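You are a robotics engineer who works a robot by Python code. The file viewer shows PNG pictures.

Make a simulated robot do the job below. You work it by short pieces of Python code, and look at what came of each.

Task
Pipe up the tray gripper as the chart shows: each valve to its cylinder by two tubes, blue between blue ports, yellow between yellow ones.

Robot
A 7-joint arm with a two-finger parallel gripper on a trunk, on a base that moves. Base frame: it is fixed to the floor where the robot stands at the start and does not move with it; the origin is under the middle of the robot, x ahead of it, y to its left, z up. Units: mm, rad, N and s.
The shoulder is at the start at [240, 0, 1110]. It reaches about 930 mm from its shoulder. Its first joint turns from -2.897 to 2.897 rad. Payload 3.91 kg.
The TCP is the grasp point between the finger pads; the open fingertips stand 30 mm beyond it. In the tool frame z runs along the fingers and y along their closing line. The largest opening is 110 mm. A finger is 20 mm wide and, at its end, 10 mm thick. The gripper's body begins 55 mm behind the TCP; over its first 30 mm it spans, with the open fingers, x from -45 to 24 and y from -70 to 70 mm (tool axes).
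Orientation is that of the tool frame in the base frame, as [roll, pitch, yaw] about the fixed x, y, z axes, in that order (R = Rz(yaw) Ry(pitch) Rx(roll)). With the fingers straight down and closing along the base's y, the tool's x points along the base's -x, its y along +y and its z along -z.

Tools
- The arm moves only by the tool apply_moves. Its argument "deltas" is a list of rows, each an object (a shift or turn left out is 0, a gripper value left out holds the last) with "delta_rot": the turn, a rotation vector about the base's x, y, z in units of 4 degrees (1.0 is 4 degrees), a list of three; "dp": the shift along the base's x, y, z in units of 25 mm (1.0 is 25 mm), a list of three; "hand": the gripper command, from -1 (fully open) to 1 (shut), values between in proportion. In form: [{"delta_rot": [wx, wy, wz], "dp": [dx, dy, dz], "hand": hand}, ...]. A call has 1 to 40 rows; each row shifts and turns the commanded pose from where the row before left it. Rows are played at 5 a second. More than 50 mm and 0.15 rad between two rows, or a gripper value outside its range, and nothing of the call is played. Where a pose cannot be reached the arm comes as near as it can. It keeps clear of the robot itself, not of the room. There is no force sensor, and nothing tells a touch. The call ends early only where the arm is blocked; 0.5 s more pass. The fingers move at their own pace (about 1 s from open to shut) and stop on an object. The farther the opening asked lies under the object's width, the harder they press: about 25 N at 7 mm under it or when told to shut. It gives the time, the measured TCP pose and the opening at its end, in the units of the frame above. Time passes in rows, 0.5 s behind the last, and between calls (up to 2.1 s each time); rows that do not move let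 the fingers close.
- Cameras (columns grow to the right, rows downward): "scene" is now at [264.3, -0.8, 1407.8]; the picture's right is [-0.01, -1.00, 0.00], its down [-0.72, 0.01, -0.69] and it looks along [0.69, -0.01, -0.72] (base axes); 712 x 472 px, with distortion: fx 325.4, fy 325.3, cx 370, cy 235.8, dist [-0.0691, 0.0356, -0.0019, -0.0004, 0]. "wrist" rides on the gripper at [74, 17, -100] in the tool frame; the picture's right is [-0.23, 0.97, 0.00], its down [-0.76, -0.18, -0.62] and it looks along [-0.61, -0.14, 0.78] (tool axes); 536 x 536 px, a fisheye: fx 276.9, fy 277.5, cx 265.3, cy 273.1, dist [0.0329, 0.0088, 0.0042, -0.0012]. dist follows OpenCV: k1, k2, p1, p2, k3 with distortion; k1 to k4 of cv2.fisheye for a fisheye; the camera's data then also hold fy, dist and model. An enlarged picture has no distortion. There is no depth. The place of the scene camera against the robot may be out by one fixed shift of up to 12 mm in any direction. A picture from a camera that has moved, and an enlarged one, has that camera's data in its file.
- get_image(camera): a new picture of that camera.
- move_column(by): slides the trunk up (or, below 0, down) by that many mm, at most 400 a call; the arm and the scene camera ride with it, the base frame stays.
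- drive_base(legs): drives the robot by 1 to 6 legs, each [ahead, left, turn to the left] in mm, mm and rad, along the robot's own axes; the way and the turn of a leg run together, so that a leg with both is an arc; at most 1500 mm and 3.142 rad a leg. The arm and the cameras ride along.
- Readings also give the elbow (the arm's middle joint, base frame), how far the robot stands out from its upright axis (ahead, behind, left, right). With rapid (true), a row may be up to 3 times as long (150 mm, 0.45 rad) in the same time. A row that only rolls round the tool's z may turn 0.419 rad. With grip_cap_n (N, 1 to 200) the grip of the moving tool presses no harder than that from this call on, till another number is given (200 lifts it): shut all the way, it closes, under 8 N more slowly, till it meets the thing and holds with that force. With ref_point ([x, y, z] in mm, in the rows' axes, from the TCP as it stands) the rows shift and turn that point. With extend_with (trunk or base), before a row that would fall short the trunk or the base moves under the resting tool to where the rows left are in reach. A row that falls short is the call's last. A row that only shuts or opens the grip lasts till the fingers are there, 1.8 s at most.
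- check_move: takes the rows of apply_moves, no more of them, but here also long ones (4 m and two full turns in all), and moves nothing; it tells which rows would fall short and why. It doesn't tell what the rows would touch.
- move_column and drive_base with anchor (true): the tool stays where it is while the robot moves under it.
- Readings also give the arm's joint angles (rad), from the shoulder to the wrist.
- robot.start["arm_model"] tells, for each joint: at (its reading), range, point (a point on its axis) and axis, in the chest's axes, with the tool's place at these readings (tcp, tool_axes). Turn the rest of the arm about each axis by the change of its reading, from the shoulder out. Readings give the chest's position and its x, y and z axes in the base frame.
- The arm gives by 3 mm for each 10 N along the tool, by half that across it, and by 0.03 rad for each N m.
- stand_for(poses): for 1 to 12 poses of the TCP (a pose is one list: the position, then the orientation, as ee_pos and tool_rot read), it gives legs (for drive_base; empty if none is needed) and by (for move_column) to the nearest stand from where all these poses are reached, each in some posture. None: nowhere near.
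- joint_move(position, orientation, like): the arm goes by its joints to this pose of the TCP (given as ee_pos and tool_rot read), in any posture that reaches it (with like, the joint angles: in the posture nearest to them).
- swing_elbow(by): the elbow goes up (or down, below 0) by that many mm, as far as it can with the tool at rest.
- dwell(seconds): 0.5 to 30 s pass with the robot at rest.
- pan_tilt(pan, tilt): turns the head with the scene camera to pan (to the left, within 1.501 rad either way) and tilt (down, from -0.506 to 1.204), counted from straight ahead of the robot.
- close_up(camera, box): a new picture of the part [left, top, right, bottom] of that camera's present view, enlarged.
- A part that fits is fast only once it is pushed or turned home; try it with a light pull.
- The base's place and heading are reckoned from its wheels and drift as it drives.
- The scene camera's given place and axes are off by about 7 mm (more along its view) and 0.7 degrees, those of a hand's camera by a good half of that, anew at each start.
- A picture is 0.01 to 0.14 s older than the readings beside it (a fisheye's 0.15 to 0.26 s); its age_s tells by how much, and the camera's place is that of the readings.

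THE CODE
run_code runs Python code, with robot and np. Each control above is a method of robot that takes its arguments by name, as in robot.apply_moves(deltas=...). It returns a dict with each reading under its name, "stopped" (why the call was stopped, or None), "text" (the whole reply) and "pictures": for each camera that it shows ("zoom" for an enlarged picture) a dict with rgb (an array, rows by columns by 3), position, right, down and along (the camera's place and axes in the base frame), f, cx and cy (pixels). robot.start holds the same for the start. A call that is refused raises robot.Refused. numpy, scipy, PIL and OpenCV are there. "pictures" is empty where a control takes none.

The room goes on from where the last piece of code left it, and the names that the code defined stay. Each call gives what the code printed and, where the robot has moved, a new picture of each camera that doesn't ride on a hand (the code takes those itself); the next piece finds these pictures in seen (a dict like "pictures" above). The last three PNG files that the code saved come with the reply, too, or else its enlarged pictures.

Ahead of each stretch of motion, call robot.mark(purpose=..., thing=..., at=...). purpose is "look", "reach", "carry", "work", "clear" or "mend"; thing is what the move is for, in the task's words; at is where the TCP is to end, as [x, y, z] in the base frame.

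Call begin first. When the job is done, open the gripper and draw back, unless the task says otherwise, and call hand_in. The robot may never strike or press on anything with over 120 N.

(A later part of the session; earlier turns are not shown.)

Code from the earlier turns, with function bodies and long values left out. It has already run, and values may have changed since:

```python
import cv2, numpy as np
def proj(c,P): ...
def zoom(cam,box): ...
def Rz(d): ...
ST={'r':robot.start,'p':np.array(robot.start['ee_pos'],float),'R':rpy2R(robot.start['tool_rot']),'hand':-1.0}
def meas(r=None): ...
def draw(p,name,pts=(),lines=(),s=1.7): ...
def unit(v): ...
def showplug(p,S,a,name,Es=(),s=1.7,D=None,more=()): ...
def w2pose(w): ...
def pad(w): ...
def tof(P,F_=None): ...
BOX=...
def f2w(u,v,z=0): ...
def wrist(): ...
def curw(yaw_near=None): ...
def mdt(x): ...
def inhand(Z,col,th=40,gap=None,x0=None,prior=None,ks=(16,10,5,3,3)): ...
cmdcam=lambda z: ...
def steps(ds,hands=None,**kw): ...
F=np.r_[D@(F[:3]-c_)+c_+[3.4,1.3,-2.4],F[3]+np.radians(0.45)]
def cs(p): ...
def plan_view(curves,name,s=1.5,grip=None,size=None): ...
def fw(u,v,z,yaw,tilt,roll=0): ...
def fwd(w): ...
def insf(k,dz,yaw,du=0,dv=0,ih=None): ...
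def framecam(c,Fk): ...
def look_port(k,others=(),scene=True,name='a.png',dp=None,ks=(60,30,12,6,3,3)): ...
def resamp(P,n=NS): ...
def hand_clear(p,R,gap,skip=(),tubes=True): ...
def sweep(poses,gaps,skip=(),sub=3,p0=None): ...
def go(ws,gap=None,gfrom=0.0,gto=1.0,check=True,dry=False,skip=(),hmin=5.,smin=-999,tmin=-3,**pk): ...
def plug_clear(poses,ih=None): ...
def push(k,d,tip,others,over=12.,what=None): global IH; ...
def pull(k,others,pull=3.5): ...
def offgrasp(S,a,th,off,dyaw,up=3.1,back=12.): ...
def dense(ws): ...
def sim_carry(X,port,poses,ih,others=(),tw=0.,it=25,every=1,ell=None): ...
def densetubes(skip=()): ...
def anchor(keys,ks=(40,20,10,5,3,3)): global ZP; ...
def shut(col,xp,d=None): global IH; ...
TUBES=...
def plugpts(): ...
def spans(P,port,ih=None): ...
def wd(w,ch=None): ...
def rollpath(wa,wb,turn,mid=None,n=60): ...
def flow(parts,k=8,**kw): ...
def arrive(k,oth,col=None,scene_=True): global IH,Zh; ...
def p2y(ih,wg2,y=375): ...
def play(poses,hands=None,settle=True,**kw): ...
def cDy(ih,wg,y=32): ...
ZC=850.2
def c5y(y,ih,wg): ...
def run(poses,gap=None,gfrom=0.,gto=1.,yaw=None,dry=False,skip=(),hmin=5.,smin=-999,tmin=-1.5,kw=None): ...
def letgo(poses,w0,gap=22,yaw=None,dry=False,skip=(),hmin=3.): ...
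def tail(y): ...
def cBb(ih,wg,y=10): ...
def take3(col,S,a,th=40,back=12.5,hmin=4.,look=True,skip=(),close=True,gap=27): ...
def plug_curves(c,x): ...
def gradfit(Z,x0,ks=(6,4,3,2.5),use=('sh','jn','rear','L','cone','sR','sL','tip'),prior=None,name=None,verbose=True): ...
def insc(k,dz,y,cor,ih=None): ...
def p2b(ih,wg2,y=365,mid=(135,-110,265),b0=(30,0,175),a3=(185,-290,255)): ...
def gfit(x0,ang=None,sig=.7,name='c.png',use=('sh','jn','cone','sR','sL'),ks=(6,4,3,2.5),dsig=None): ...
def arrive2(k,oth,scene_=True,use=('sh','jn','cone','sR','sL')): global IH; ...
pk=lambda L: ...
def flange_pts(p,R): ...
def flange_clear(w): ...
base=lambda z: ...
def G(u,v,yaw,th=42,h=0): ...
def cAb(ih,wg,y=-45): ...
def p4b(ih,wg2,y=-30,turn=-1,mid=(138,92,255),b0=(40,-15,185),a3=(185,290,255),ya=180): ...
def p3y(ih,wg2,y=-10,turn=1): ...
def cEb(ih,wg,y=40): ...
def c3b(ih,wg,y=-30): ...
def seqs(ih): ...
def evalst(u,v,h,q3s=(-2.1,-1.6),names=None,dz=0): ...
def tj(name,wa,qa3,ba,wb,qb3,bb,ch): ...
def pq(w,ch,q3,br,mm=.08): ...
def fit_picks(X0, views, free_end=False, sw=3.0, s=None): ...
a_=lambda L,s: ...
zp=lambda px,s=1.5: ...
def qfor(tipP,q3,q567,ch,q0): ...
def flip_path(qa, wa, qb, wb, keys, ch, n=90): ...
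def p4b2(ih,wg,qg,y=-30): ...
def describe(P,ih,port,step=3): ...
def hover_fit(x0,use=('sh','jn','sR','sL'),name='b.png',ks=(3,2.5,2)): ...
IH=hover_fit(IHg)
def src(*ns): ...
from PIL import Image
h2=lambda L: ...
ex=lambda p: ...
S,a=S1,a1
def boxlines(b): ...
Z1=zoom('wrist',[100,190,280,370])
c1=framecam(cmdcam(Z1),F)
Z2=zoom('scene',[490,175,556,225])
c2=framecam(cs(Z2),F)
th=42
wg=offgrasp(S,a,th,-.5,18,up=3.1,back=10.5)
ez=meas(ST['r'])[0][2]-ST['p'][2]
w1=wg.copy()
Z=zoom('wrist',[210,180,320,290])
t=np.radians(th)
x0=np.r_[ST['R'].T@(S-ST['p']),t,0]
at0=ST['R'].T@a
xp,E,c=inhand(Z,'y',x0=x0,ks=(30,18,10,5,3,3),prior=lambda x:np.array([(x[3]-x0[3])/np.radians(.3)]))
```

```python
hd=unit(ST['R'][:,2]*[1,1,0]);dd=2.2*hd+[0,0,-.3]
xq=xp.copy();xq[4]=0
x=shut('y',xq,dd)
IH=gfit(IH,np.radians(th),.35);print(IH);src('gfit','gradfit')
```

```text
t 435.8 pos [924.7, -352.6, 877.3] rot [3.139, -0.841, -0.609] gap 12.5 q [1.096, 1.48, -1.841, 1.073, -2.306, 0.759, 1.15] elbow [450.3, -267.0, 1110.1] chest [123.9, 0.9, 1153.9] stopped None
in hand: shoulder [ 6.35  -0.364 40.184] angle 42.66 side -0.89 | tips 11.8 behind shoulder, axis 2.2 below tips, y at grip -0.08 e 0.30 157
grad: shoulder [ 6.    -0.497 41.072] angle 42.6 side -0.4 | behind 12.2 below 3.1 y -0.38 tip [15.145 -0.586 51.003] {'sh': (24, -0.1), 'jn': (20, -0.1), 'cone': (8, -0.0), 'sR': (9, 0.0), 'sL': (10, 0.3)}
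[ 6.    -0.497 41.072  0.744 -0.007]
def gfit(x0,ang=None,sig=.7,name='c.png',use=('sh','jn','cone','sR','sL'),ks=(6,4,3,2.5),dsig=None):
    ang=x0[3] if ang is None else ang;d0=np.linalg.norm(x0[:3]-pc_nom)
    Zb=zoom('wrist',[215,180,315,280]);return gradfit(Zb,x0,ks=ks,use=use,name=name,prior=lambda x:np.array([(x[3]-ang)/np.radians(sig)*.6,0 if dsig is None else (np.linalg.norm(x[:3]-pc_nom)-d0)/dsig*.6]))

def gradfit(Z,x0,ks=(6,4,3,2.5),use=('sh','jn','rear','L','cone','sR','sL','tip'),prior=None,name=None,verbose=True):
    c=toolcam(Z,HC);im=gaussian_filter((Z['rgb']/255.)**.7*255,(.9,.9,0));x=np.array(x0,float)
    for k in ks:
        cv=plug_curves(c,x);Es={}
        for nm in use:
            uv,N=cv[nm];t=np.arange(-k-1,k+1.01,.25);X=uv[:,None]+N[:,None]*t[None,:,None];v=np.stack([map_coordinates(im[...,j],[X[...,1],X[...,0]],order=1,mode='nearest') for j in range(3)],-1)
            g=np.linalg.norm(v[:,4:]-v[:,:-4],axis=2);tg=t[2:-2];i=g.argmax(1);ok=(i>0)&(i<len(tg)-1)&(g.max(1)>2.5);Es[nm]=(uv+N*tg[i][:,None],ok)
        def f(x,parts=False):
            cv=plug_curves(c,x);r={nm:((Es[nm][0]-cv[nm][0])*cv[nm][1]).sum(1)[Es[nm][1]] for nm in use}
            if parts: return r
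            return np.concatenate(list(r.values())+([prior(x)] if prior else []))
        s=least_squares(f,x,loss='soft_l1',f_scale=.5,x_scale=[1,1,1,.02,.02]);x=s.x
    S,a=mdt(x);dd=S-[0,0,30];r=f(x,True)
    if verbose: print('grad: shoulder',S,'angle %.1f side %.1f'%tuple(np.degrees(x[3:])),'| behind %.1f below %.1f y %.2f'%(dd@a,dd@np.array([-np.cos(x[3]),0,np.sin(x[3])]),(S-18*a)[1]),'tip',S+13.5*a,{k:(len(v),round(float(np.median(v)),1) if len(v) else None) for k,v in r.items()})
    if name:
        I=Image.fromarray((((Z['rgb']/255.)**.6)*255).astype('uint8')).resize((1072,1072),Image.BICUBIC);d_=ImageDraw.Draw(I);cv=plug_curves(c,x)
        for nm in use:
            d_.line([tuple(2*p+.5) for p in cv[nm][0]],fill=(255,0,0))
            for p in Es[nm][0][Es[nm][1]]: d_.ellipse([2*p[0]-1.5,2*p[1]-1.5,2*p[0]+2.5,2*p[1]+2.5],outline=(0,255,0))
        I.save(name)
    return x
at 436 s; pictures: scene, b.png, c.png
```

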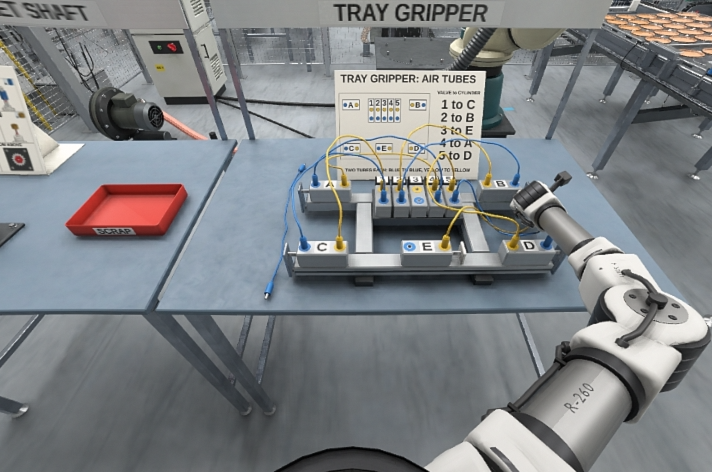

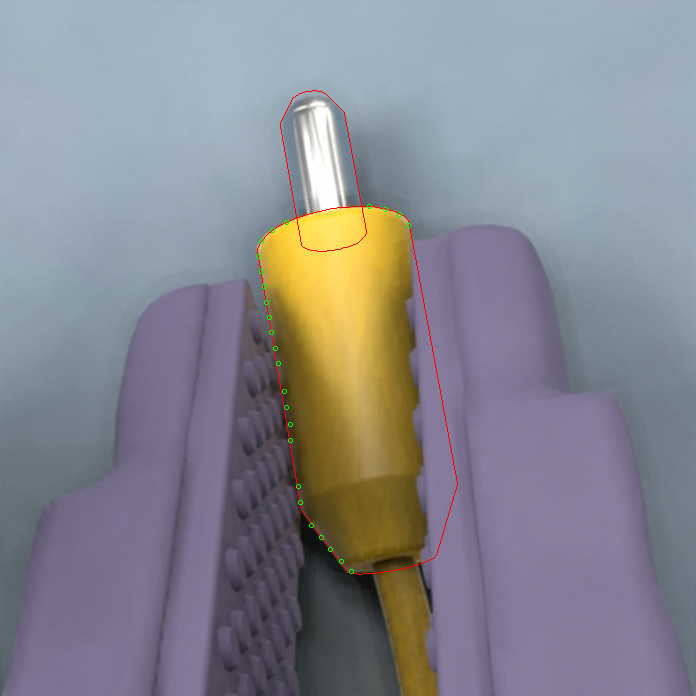

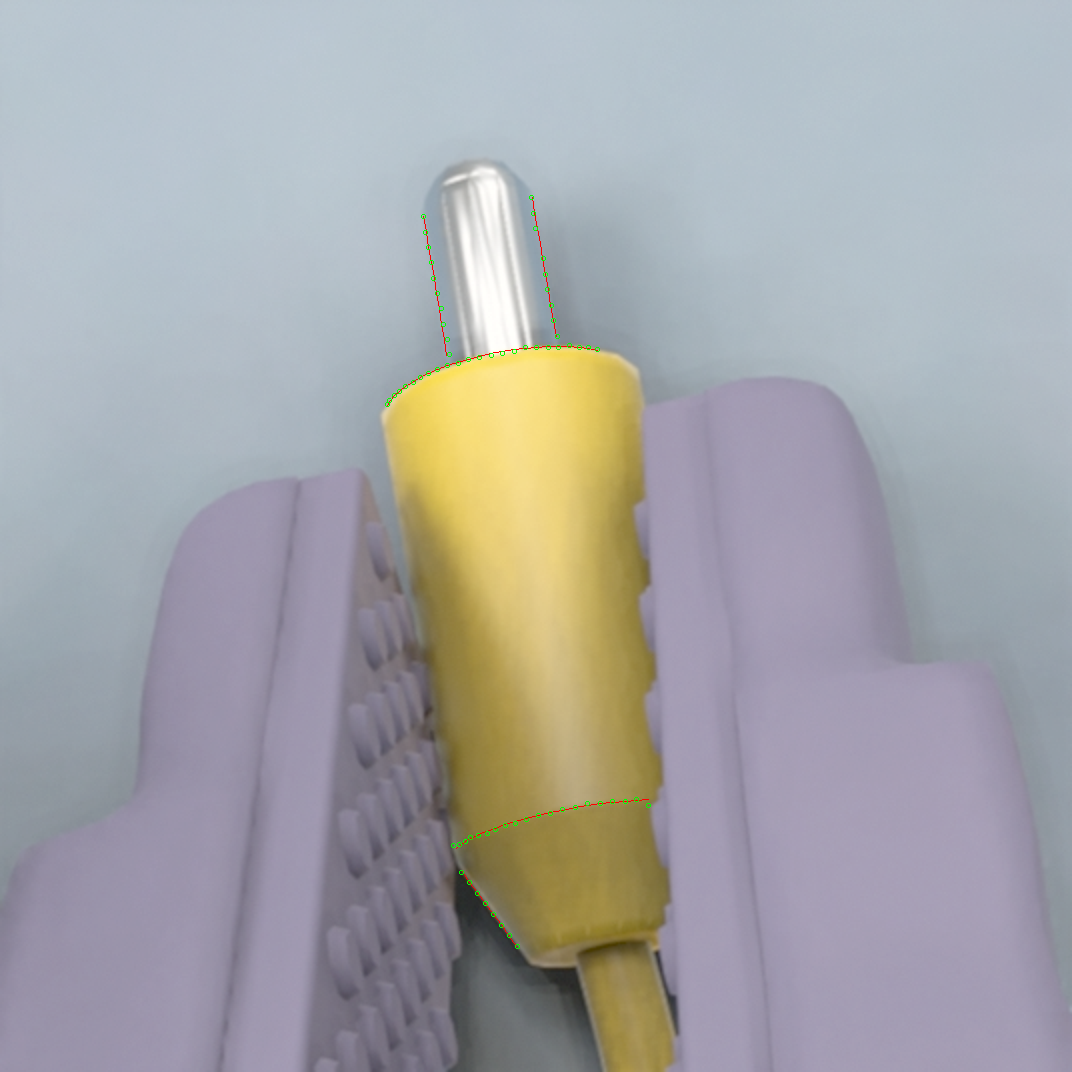

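```python
IHg=IH.copy();wg2=curw();print(fwd(wg2))
def p3y(ih,wg2,y=0,turn=1,end=None):
    u,v,_,y0,t0=fwd(wg2)[:5];A=[wg2,fw(u-9,v-3,-45,y0,t0+1),fw(-45,-325,100,y0+turn*5,-35)];B=[fw(-85,-25,225,y,32),insf('3y',120,y,-90,28,ih),insf('3y',70,y,-84,28,ih),insf('3y',36,y,-45,8,ih),insf('3y',27,y,-12,0,ih),insf('3y',26,y,ih=ih)][:end]
    return flow([dense(A),rollpath(A[-1],B[0],turn,f2w(-45,-195,225)),dense(B)],v=44,wmax=.148,acc=.36)
P=p3y(IH,wg2);Q=run(P,dry=True,skip=('3y',));describe(P,IH,'Ey',2);print(plug_clear(P))
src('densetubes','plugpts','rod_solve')
```

```text
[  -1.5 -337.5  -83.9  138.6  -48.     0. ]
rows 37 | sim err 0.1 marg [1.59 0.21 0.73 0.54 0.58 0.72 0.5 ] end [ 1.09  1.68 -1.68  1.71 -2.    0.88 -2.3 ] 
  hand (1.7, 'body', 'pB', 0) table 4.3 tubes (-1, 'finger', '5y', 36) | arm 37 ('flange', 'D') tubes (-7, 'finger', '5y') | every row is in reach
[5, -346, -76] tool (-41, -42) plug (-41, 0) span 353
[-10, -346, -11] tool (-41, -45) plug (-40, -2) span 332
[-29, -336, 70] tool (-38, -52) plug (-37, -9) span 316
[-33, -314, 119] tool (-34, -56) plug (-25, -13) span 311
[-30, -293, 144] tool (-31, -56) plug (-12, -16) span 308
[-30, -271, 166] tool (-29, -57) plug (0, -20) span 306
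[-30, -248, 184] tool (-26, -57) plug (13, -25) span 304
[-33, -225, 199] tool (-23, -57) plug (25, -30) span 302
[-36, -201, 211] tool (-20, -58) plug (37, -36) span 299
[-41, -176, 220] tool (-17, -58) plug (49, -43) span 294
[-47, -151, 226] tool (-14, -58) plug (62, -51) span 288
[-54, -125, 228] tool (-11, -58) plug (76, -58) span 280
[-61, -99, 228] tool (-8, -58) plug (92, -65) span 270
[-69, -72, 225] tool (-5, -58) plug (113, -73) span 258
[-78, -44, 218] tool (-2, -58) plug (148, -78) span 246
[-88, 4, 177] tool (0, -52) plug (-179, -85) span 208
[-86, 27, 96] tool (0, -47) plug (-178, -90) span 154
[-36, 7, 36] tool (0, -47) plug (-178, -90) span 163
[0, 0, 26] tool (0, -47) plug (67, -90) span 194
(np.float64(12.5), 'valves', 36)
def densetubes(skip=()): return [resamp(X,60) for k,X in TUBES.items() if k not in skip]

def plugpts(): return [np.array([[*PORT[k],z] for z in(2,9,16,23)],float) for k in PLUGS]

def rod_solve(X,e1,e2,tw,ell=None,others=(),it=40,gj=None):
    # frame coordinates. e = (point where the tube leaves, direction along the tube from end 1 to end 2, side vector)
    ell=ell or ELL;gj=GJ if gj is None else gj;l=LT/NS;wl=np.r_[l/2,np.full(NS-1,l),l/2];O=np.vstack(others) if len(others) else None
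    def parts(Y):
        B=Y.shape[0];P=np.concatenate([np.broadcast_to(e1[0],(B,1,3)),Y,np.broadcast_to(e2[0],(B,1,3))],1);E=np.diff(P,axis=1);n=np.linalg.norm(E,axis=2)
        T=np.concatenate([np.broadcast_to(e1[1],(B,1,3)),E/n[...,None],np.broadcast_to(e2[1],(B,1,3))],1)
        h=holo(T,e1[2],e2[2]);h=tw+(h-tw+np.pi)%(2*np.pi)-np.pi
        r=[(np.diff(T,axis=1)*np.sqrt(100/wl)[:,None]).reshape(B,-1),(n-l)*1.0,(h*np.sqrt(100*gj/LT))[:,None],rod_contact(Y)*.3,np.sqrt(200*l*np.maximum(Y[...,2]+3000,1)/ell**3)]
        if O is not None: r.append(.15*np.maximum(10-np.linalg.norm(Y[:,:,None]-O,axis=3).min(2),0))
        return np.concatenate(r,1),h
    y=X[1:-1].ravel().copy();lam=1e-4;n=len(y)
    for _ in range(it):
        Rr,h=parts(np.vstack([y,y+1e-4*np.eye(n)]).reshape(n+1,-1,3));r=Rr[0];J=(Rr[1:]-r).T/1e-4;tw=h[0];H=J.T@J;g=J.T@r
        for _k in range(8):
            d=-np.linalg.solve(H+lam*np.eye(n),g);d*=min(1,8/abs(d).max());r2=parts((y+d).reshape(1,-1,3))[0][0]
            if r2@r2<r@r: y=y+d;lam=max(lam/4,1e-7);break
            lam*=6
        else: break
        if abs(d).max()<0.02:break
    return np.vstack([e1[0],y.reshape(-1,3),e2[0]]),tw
at 436 s; pictures: scene
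```

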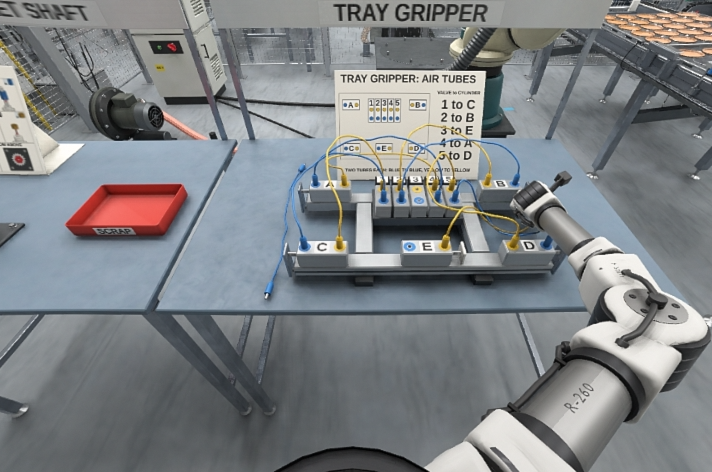

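```python
def show_sim(Xs,idx,name,extra=(),skip=()):
    cols=[(255,0,0),(255,128,0),(0,160,0),(0,0,0),(160,0,160),(0,160,160)]
    I=plan_view([(np.array(X),(70,110,220) if k[1]=='b' else (200,180,40)) for k,X in TUBES.items() if k not in skip]+[(Xs[i],cols[n%6]) for n,i in enumerate(idx)],None)
    I.crop((250,0,1550,870)).save(name)
P0=[(ST['p'],ST['R'])]+P
Xs,tw=sim_carry(np.array(TUBES['3y']),'Ey',P0,IH,densetubes(('3y',))+plugpts())
print(tw)
for i in (8,16,24,29,32,34,len(Xs)-1): print(i,np.round(resamp(Xs[i],9)).astype(int).tolist())
show_sim(Xs,[8,16,24,29,33,len(Xs)-1],'a.png',skip=('3y',))
```

```text
-1.3762440736951902
8 [[-189, -36, 30], [-187, -63, 65], [-184, -109, 59], [-182, -149, 35], [-178, -193, 16], [-170, -238, 22], [-155, -270, 54], [-134, -282, 94], [-103, -286, 129], [-59, -294, 139]]
16 [[-189, -36, 30], [-189, -58, 70], [-190, -103, 83], [-190, -151, 85], [-184, -197, 93], [-173, -235, 118], [-155, -258, 155], [-129, -261, 195], [-95, -248, 224], [-56, -226, 222]]
24 [[-189, -36, 30], [-184, -55, 72], [-175, -95, 95], [-161, -138, 110], [-145, -177, 131], [-127, -204, 165], [-108, -212, 208], [-90, -200, 249], [-71, -165, 273], [-59, -126, 255]]
29 [[-189, -36, 30], [-180, -52, 72], [-158, -86, 98], [-132, -119, 118], [-103, -146, 145], [-78, -157, 183], [-61, -149, 226], [-56, -121, 263], [-61, -78, 277], [-73, -47, 247]]
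32 [[-189, -36, 30], [-176, -53, 71], [-146, -85, 89], [-108, -110, 100], [-67, -118, 121], [-38, -105, 155], [-32, -74, 189], [-47, -35, 211], [-73, 3, 207], [-89, 22, 168]]
34 [[-189, -36, 30], [-176, -54, 70], [-147, -89, 82], [-109, -116, 78], [-63, -126, 79], [-23, -109, 95], [-9, -72, 119], [-22, -31, 135], [-51, 5, 126], [-69, 20, 87]]
37 [[-189, -36, 30], [-176, -54, 70], [-147, -89, 81], [-112, -120, 75], [-69, -139, 71], [-23, -137, 78], [10, -108, 95], [19, -64, 107], [9, -20, 96], [0, 0, 56]]
at 436 s; pictures: a.png
```

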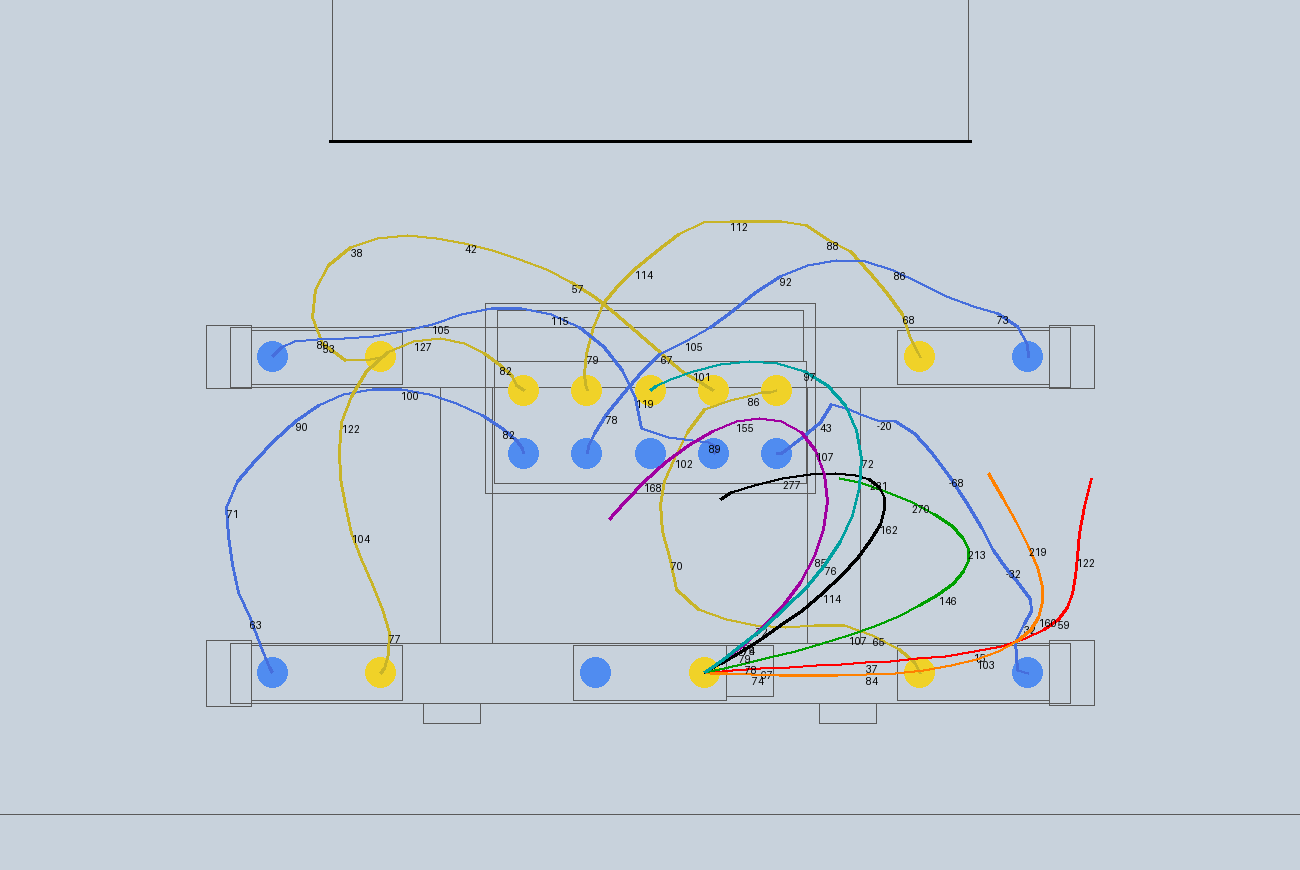

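```python
def p3y(ih,wg2,y=0,turn=1):
    u,v,_,y0,t0=fwd(wg2)[:5];A=[wg2,fw(u-9,v-3,-45,y0,t0+1),fw(-35,-330,100,y0+turn*5,-35)];B=[fw(-70,-20,225,y,32),insf('3y',150,y,-78,24,ih),insf('3y',118,y,-80,28,ih)]
    return flow([dense(A),rollpath(A[-1],B[0],turn,f2w(-30,-200,228)),dense(B)],v=44,wmax=.148,acc=.36)
P=p3y(IH,wg2);Q=run(P,dry=True,skip=('3y',));print(spans(P,'Ey'))
print(sweep(P[1:],13,('3y',),p0=P[0]))
robot.mark(purpose='carry',thing='yellow tube from E to valve 3',at=[float(v) for v in w2pose(pad(insf('3y',26,0)))[0]])
r=run(P,yaw=0,skip=('3y',),hmin=1.5)
Wd=wrist();Zd=zoom('scene',[330,110,560,270])
Image.fromarray(Wd['rgb']).resize((1072,1072),Image.LANCZOS).save('a.png');Image.fromarray(Zd['rgb']).resize((1068,712),Image.LANCZOS).save('b.png')
```

```text
rows 34 | sim err 0.0 marg [1.62 0.22 0.73 0.57 0.58 0.71 0.5 ] end [ 1.24  1.83 -1.5   1.99 -1.88  1.02 -2.2 ] 
  hand (1.7, 'body', 'pB', 0) table 4.2 tubes (25, 'body', '5b', 0) | arm 37 ('flange', 'D') tubes (1, 'wrist', '5b') | every row is in reach
[353, 345, 334, 326, 323, 322, 320, 319, 319, 318, 318, 317, 316, 316, 314, 313, 311, 309, 306, 303, 300, 295, 291, 286, 280, 275, 269, 262, 256, 248, 225, 198, 180, 173]
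((12.4, 'body', 'pB', 0), 19.9, (26, 'body', '5b', 0))
rows 34 | sim err 0.0 marg [1.62 0.22 0.73 0.57 0.58 0.71 0.5 ] end [ 1.24  1.83 -1.5   1.99 -1.88  1.02 -2.2 ] 
  hand (1.7, 'body', 'pB', 0) table 4.2 tubes (25, 'body', '5b', 0) | arm 37 ('flange', 'D') tubes (1, 'wrist', '5b') | every row is in reach
t 443.2 pos [799.5, -13.9, 1093.9] rot [3.126, 0.738, -3.038] gap 12.6 q [1.234, 1.772, -1.456, 1.99, -1.895, 1.08, -2.227] elbow [412.0, -288.6, 1230.1] chest [123.9, 0.1, 1153.5] stopped None
   err [-0.722  0.254  1.516] [ 0.241  0.385 -0.066]
at 443 s; pictures: scene, a.png, b.png
```

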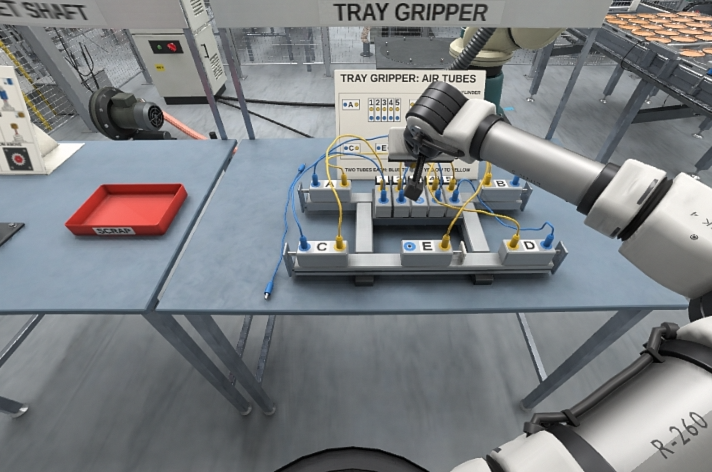

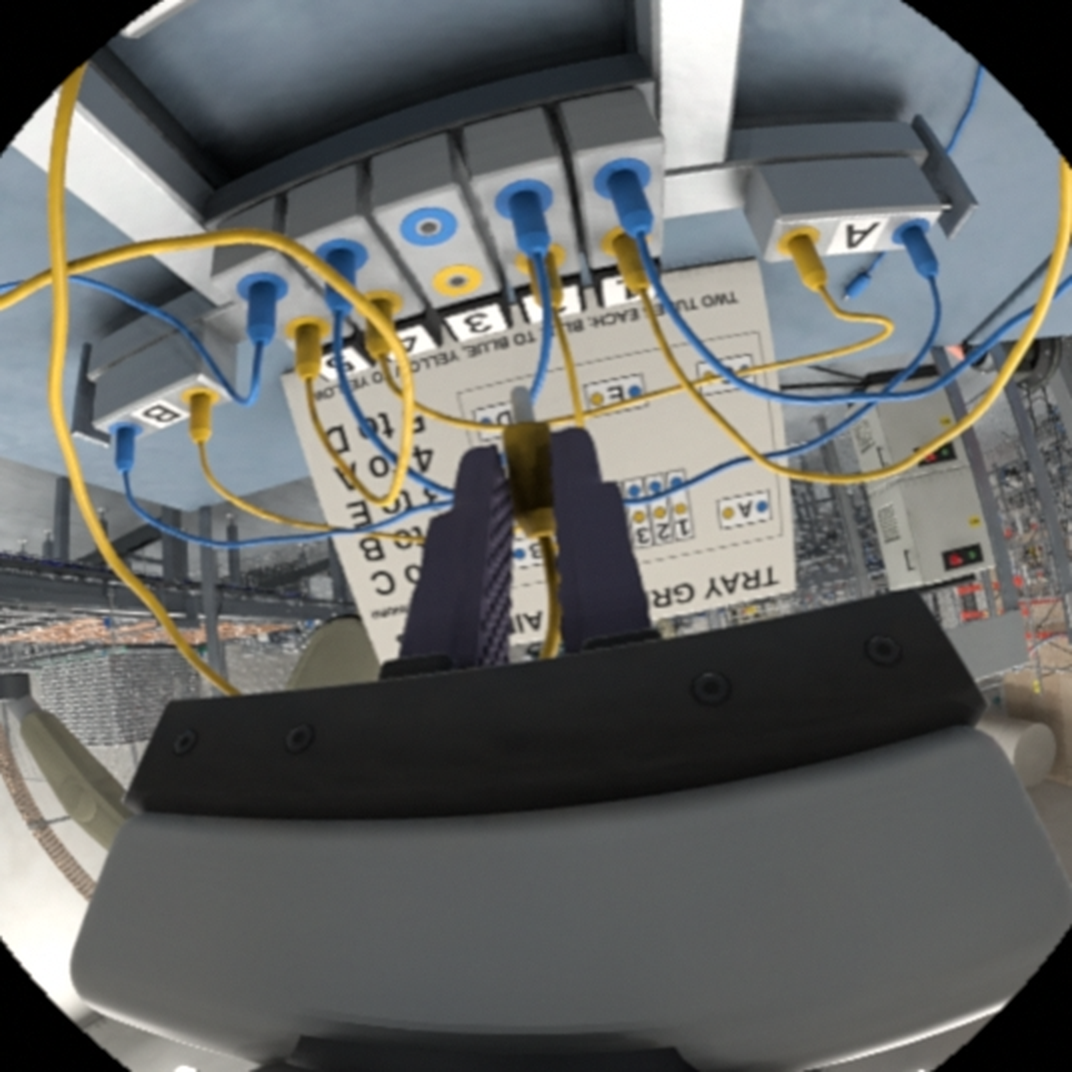

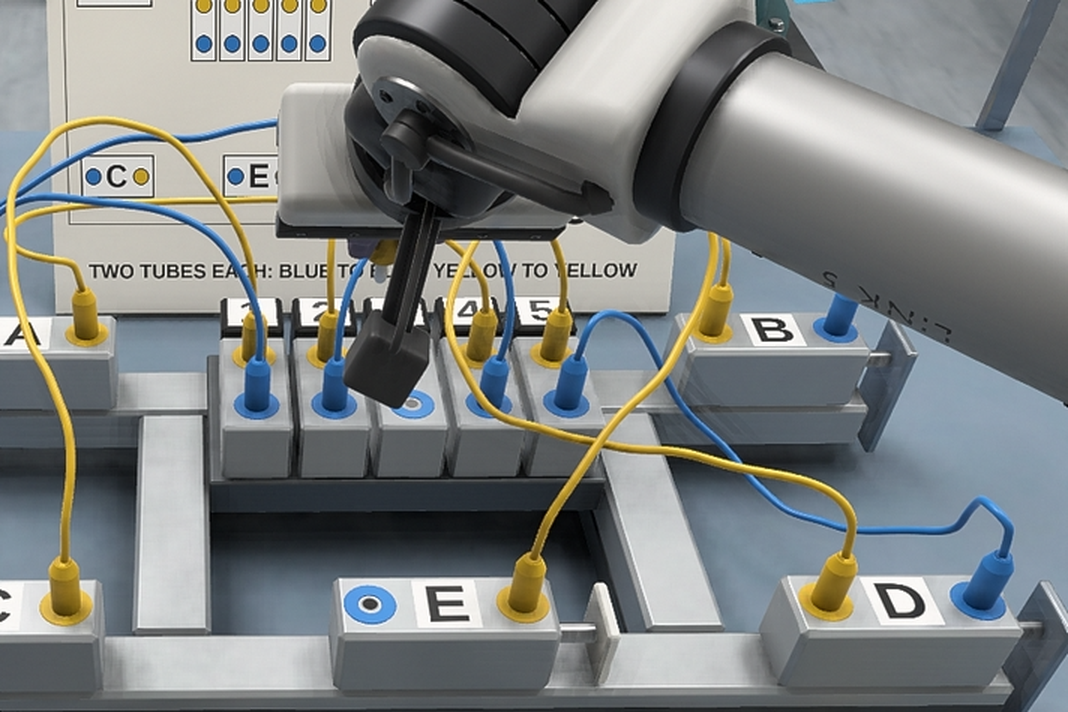

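```python
off=anchor(['3y','3b','2b','4b','1b','5b'])
IH=hover_fit(IHg,name='c.png')
F[:2]-=off[:2];print(F)
ws=[insf('3y',66,0,-78,24),insf('3y',38,0,-48,9),insf('3y',28,0,-16,1),insf('3y',26,0)]
Q,P=go(ws,dry=True,skip=('3y',),v=26,slow=(0,1.2,.5));print(plug_clear(P))
for i,(p,R) in enumerate(P): print(i,tof(p+R@mdt(IH)[0]).round(),hand_clear(p,R,13,skip=('3y','5y'))[2],hand_clear(p,R,13,skip=tuple(k for k in TUBES if k!='5y'))[2])
```

```text
pnp [ 4.01   1.873  2.533  0.01  -0.012  0.007] [('3y', 111, 0.11), ('3b', 111, 0.15), ('2b', 90, 0.23), ('4b', 69, 0.18), ('1b', 88, 0.15), ('5b', 88, 0.12)]
tips - commanded [2.484 2.181 0.432] turn [ 0.299  0.656 -0.659]
grad: shoulder [ 6.002 -0.18  41.023] angle 42.8 side 0.2 | behind 12.2 below 3.1 y -0.26 tip [15.176 -0.122 50.927] {'sh': (23, -0.0), 'jn': (20, 0.1), 'sR': (10, -0.1), 'sL': (10, 0.1)}
[903.713 -32.522 940.104   0.115]
rows 10 | sim err 0.0 marg [1.62 0.4  0.93 0.55 0.8  0.93 0.68] end [ 1.1   1.64 -1.63  1.72 -2.04  0.93 -2.32] 
  hand (15.5, 'tip', 'plug 2b', 6) table 123.3 tubes (0, 'finger', '5y', 4) | arm 115 ('flange', 'valves') tubes (-10, 'finger', '5y') | every row is in reach
(np.float64(12.5), 'valves', 9)
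0 [-77.  30. 113.] (48, 'tip', '4b') (41, 'tip', '5y')
1 [-77.  29. 101.] (46, 'tip', '4b') (33, 'tip', '5y')
2 [-78.  27.  81.] (48, 'tip', '4b') (19, 'tip', '5y')
3 [-76.  22.  58.] (41, 'tip', '2b') (10, 'tip', '5y')
4 [-59.  13.  44.] (21, 'tip', '2b') (0, 'finger', '5y')
5 [-40.   7.  35.] (15, 'tip', '2b') (1, 'finger', '5y')
6 [-27.   3.  30.] (13, 'finger', '2b') (0, 'finger', '5y')
7 [-16.   1.  28.] (11, 'finger', '2b') (1, 'finger', '5y')
8 [-5.  0. 26.] (9, 'finger', '2b') (1, 'finger', '5y')
9 [-0.  0. 26.] (9, 'finger', '2b') (3, 'body', '5y')
at 443 s; pictures: scene, c.png
```

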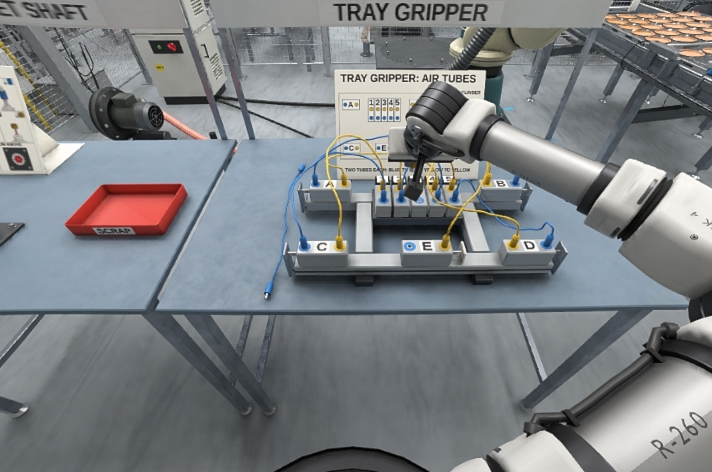

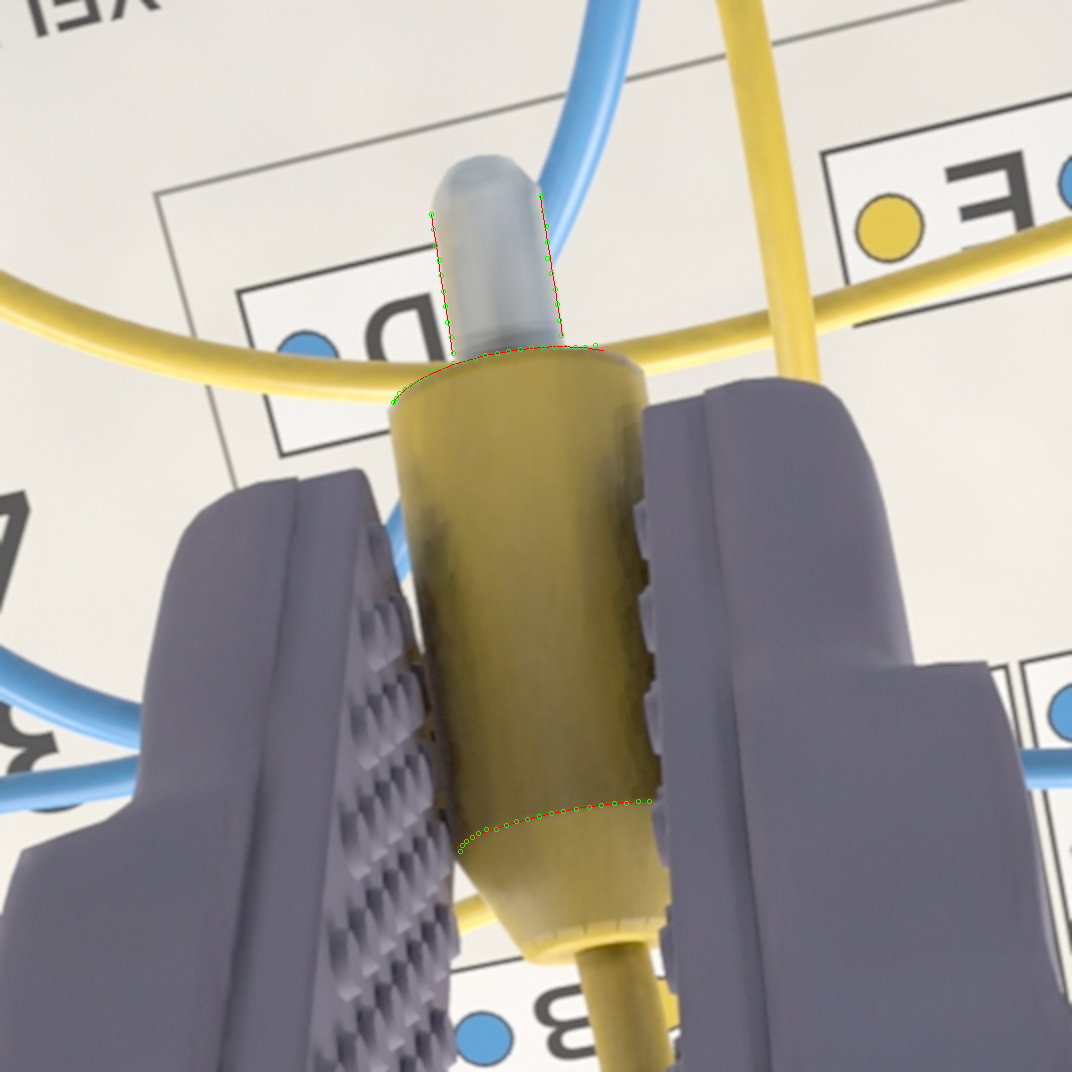

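```python
r=go(ws,skip=('3y',),v=26,slow=(0,1.2,.5))
oth=('3b','2b','4b','2y','4y')
IH=hover_fit(IHg);ST['off']=np.zeros(3);d,tip,Zh=look_port('3y',oth,scene=False)
Image.fromarray(wrist()['rgb']).resize((1072,1072),Image.LANCZOS).save('c.png')
```

```text
rows 10 | sim err 0.0 marg [1.62 0.4  0.93 0.55 0.8  0.93 0.68] end [ 1.1   1.64 -1.63  1.72 -2.04  0.93 -2.32] 
  hand (15.5, 'tip', 'plug 2b', 6) table 123.3 tubes (0, 'finger', '5y', 4) | arm 115 ('flange', 'valves') tubes (-10, 'finger', '5y') | every row is in reach
t 445.8 pos [882.2, -36.1, 1000.1] rot [-3.132, 0.744, -3.021] gap 12.6 q [1.1, 1.639, -1.634, 1.724, -2.04, 0.929, -2.323] elbow [455.7, -267.2, 1172.8] chest [124.0, 0.0, 1153.2] stopped None
   err [ 1.842 -1.2   -0.177] [-0.181  0.159 -0.07 ]
grad: shoulder [ 6.047 -0.137 40.918] angle 42.7 side 0.2 | behind 12.1 below 3.0 y -0.21 tip [15.208 -0.084 50.833] {'sh': (24, 0.0), 'jn': (20, 0.1), 'sR': (10, 0.4), 'sL': (10, -0.3)}
pnp [-0.841  0.093 -0.817  0.003 -0.012  0.001] [('3y', 111, 0.46), ('3b', 110, 0.58), ('2b', 87, 0.32), ('4b', 86, 0.28), ('2y', 43, 0.65), ('4y', 83, 0.42)]
shoulder - port [-1.212 -2.575 25.537] tip [-1.255 -2.593 12.043] | tool - commanded [-0.979 -2.288 -0.439]
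at 446 s; pictures: scene, b.png, a.png, c.png
```

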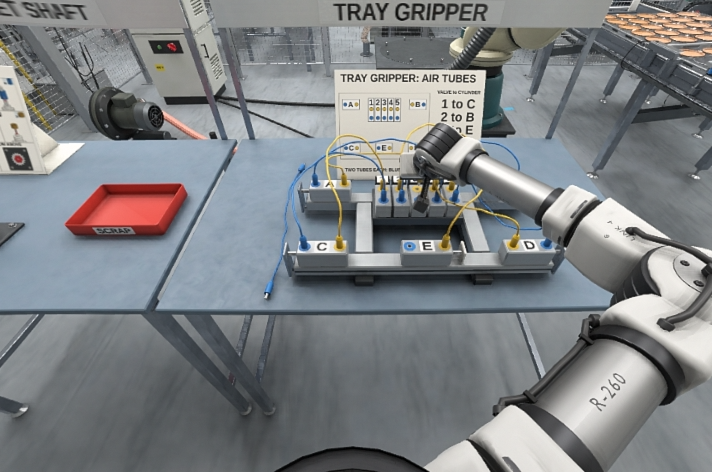

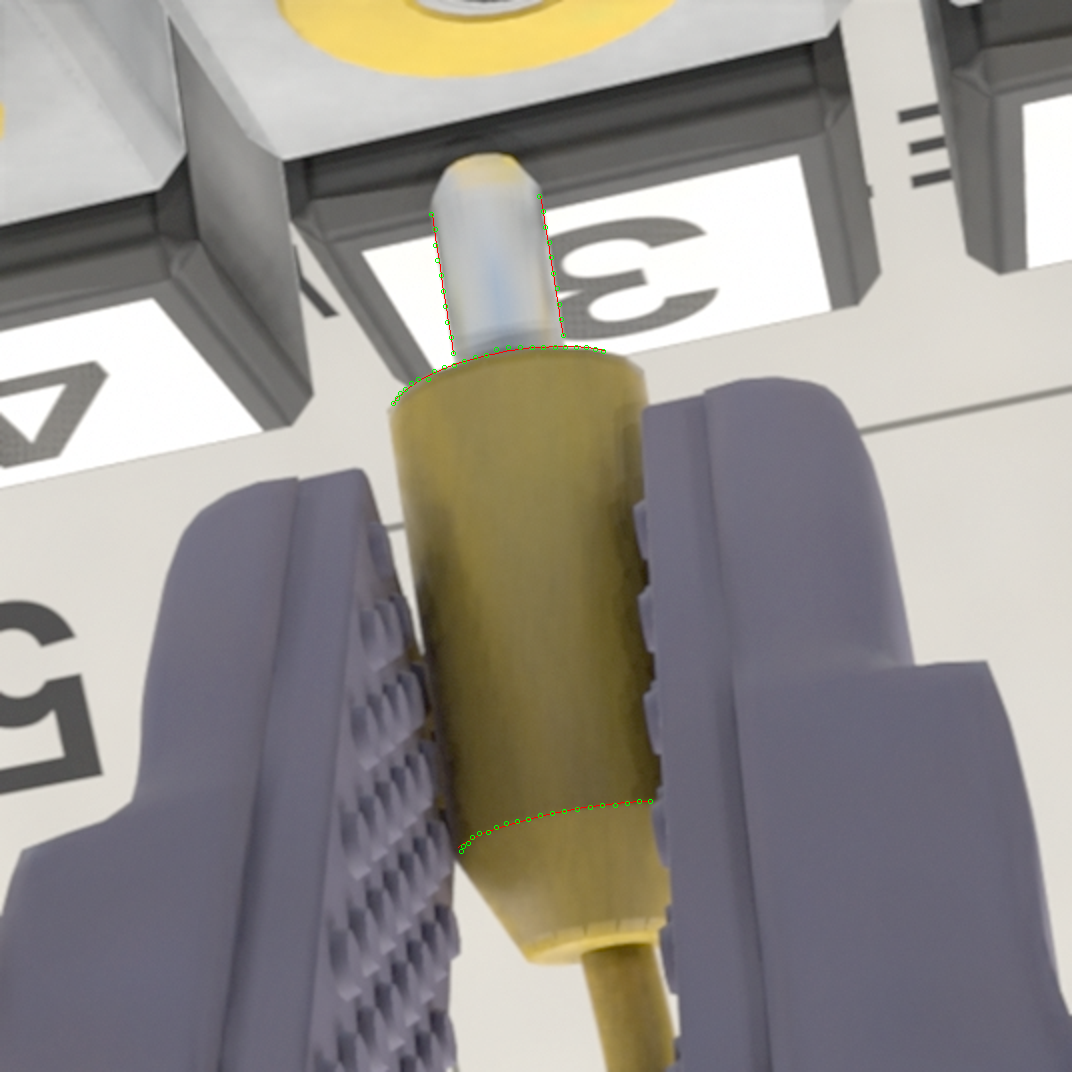

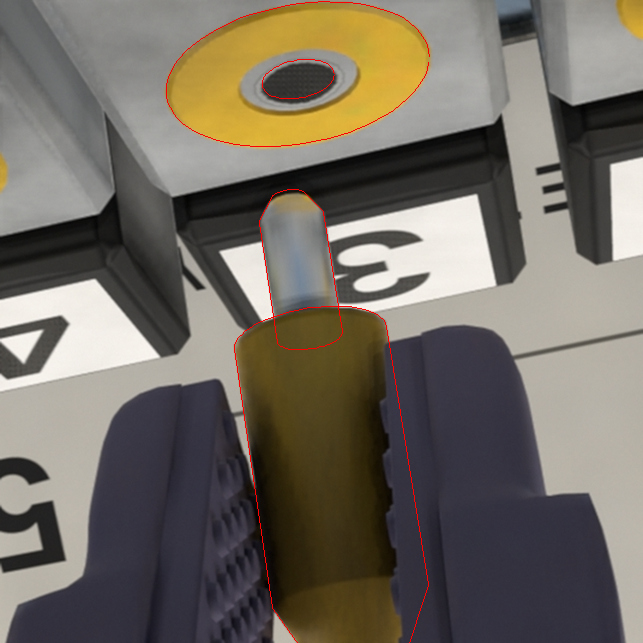

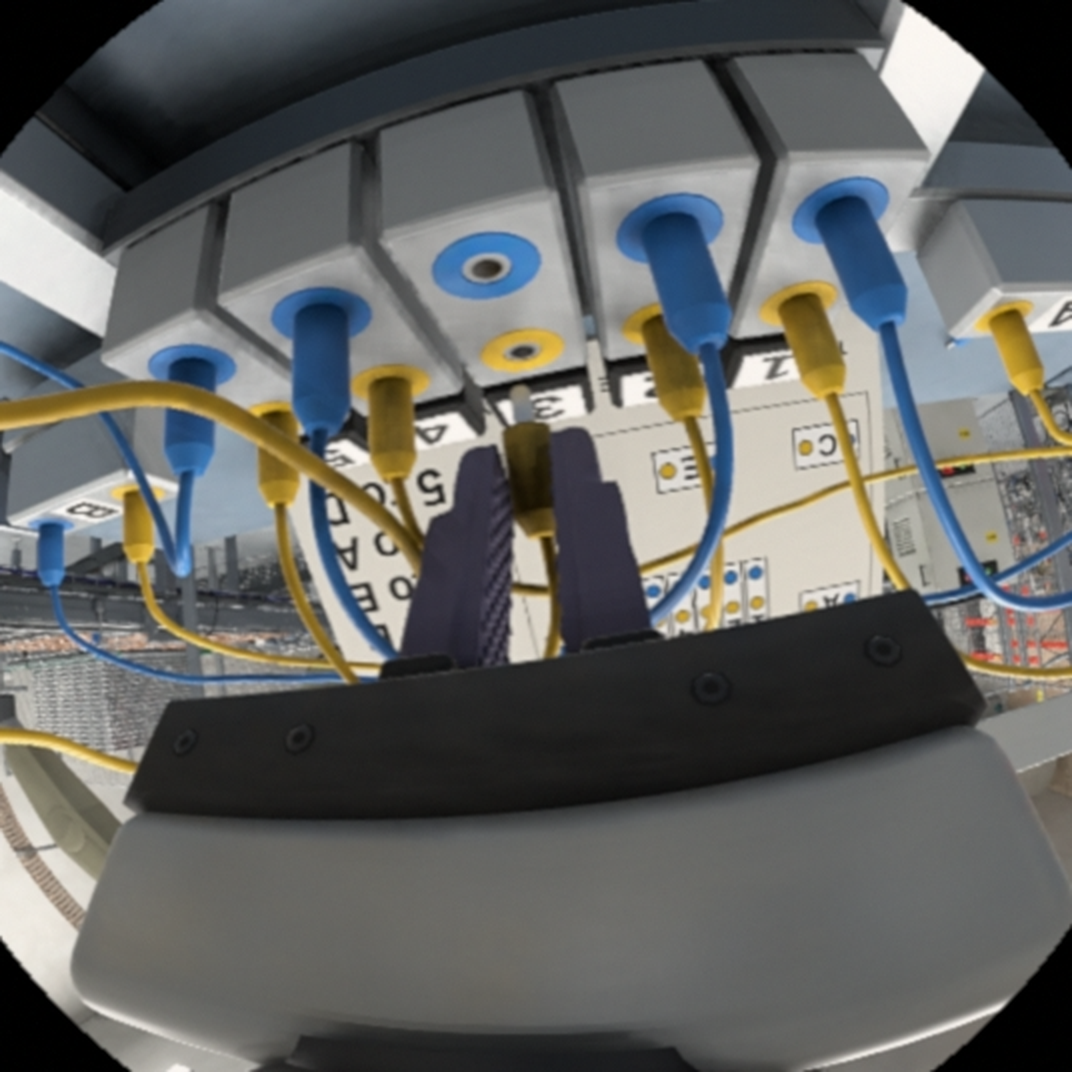

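```python
r_=robot.get_image(camera='wrist');print(r_['text'][:600])
print(meas(r_)[0]-ST['p'] if 'ee_pos' in r_ else r_.keys())
d,tip,Zh=look_port('3y',oth,scene=False)
import dis
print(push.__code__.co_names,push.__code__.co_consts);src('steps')
```

```text
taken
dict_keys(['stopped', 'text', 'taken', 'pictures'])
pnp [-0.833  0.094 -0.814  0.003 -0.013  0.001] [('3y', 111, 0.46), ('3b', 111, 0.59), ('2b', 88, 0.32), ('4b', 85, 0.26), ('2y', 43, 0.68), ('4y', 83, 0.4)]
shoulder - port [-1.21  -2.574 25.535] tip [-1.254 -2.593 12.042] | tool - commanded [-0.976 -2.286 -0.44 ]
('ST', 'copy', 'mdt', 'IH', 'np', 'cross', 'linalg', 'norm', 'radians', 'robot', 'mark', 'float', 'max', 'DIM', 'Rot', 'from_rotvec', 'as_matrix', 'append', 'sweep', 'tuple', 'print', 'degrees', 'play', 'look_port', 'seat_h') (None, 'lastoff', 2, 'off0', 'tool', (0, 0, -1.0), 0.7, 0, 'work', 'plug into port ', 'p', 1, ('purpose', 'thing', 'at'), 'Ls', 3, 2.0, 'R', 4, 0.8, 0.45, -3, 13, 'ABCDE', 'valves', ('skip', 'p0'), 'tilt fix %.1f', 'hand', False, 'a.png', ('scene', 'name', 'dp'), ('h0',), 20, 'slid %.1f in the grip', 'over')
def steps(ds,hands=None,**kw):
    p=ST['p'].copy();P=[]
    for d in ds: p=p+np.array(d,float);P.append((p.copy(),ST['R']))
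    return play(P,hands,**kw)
at 446 s; pictures: a.png
```

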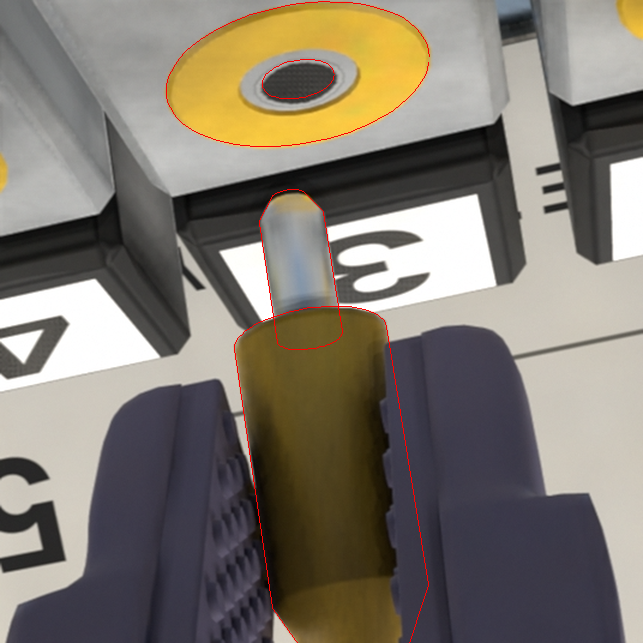

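```python
robot.mark(purpose='carry',thing='yellow tube from E to valve 3',at=[float(v) for v in ST['p']-tip+[0,0,3]])
r=steps([[-tip[0]*.7,-tip[1]*.7,-4.5],[-tip[0]*.3,-tip[1]*.3,-(tip[2]-3)+4.5]])
ST['off']=ST['lastoff'].copy();d,tip,Zh=look_port('3y',oth,scene=False)
```

```text
t 446.7 pos [881.6, -32.5, 992.1] rot [-3.132, 0.744, -3.019] gap 12.6 q [1.091, 1.627, -1.646, 1.721, -2.061, 0.922, -2.309] elbow [457.9, -264.4, 1167.6] chest [123.9, 0.1, 1153.2] stopped None
   err [-0.012 -0.193  0.864] [-0.181  0.158  0.045]
pnp [ 2.538  0.939  0.689  0.003 -0.011  0.001] [('3y', 99, 0.55), ('3b', 111, 0.58), ('2b', 87, 0.45), ('4b', 86, 0.35), ('2y', 40, 0.58), ('4y', 84, 0.31)]
shoulder - port [ 0.867  1.089 17.153] tip [0.824 1.076 3.659] | tool - commanded [-0.153 -1.257  0.217]
at 447 s; pictures: scene, a.png
```

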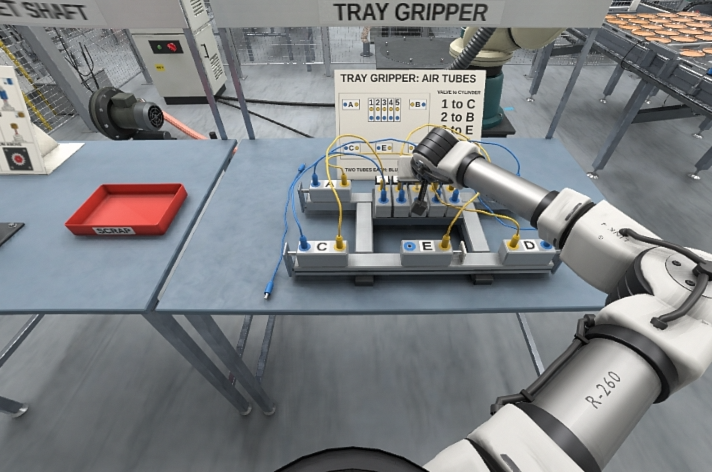

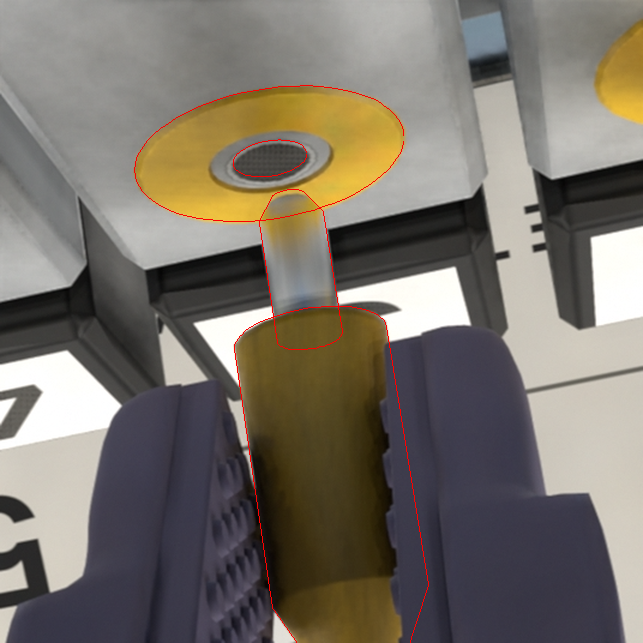

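```python
d2=d.copy();t2=tip.copy();d2[:2]*=.7;t2[:2]*=.7
hh=push('3y',d2,t2,oth,over=12,what='yellow tube from E into valve 3',skip=('3y',))
print(hh)
if abs(hh)<0.9: print(pull('3y',oth))
```

```text
tilt fix 0.0 hand (13.7, 'finger', 'plug 2b', 3) (0, 'body', '5y', 0)
t 448.3 pos [879.7, -32.8, 975.3] rot [-3.129, 0.769, -3.019] gap 12.6 q [1.098, 1.574, -1.662, 1.728, -2.14, 0.904, -2.288] elbow [453.3, -267.5, 1153.2] chest [122.3, -0.1, 1156.4] stopped None
   err [-1.32   0.265 13.217] [-0.13  -1.278 -0.076]
pnp [ 0.693 -2.504 -0.606 -0.015 -0.009  0.002] [('3y', 43, 0.29), ('3b', 106, 0.62), ('2b', 84, 0.4), ('4b', 84, 0.23), ('2y', 39, 0.86), ('4y', 83, 0.32)]
shoulder - port [ 0.185  0.064 -0.166] tip [  0.386   0.059 -13.658] | tool - commanded [-0.857 -1.533 11.628]
plug stands -0.10 over the port (e 0.30 n 122)
-0.09626027738477916
t 449.0 pos [881.3, -33.4, 976.0] rot [-3.128, 0.746, -3.02] gap 12.6 q [1.093, 1.59, -1.658, 1.721, -2.105, 0.92, -2.302] elbow [455.2, -264.8, 1158.7] chest [125.1, 0.1, 1155.1] stopped None
   err [ 0.28  -0.335 -1.583] [-0.334  0.024 -0.168]
pnp [ 0.652 -1.391 -0.324 -0.008 -0.009  0.003] [('3y', 44, 0.26), ('3b', 108, 0.72), ('2b', 85, 0.42), ('4b', 84, 0.31), ('2y', 39, 0.85), ('4y', 83, 0.31)]
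shoulder - port [ 0.257  0.067 -0.141] tip [  0.364   0.079 -13.634] | tool - commanded [-0.548 -1.597 -3.686]
plug stands -0.05 over the port (e 0.30 n 117)
HOLDS | pull taken up 3.9 mm
True
at 449 s; pictures: scene, a.png, b.png
```

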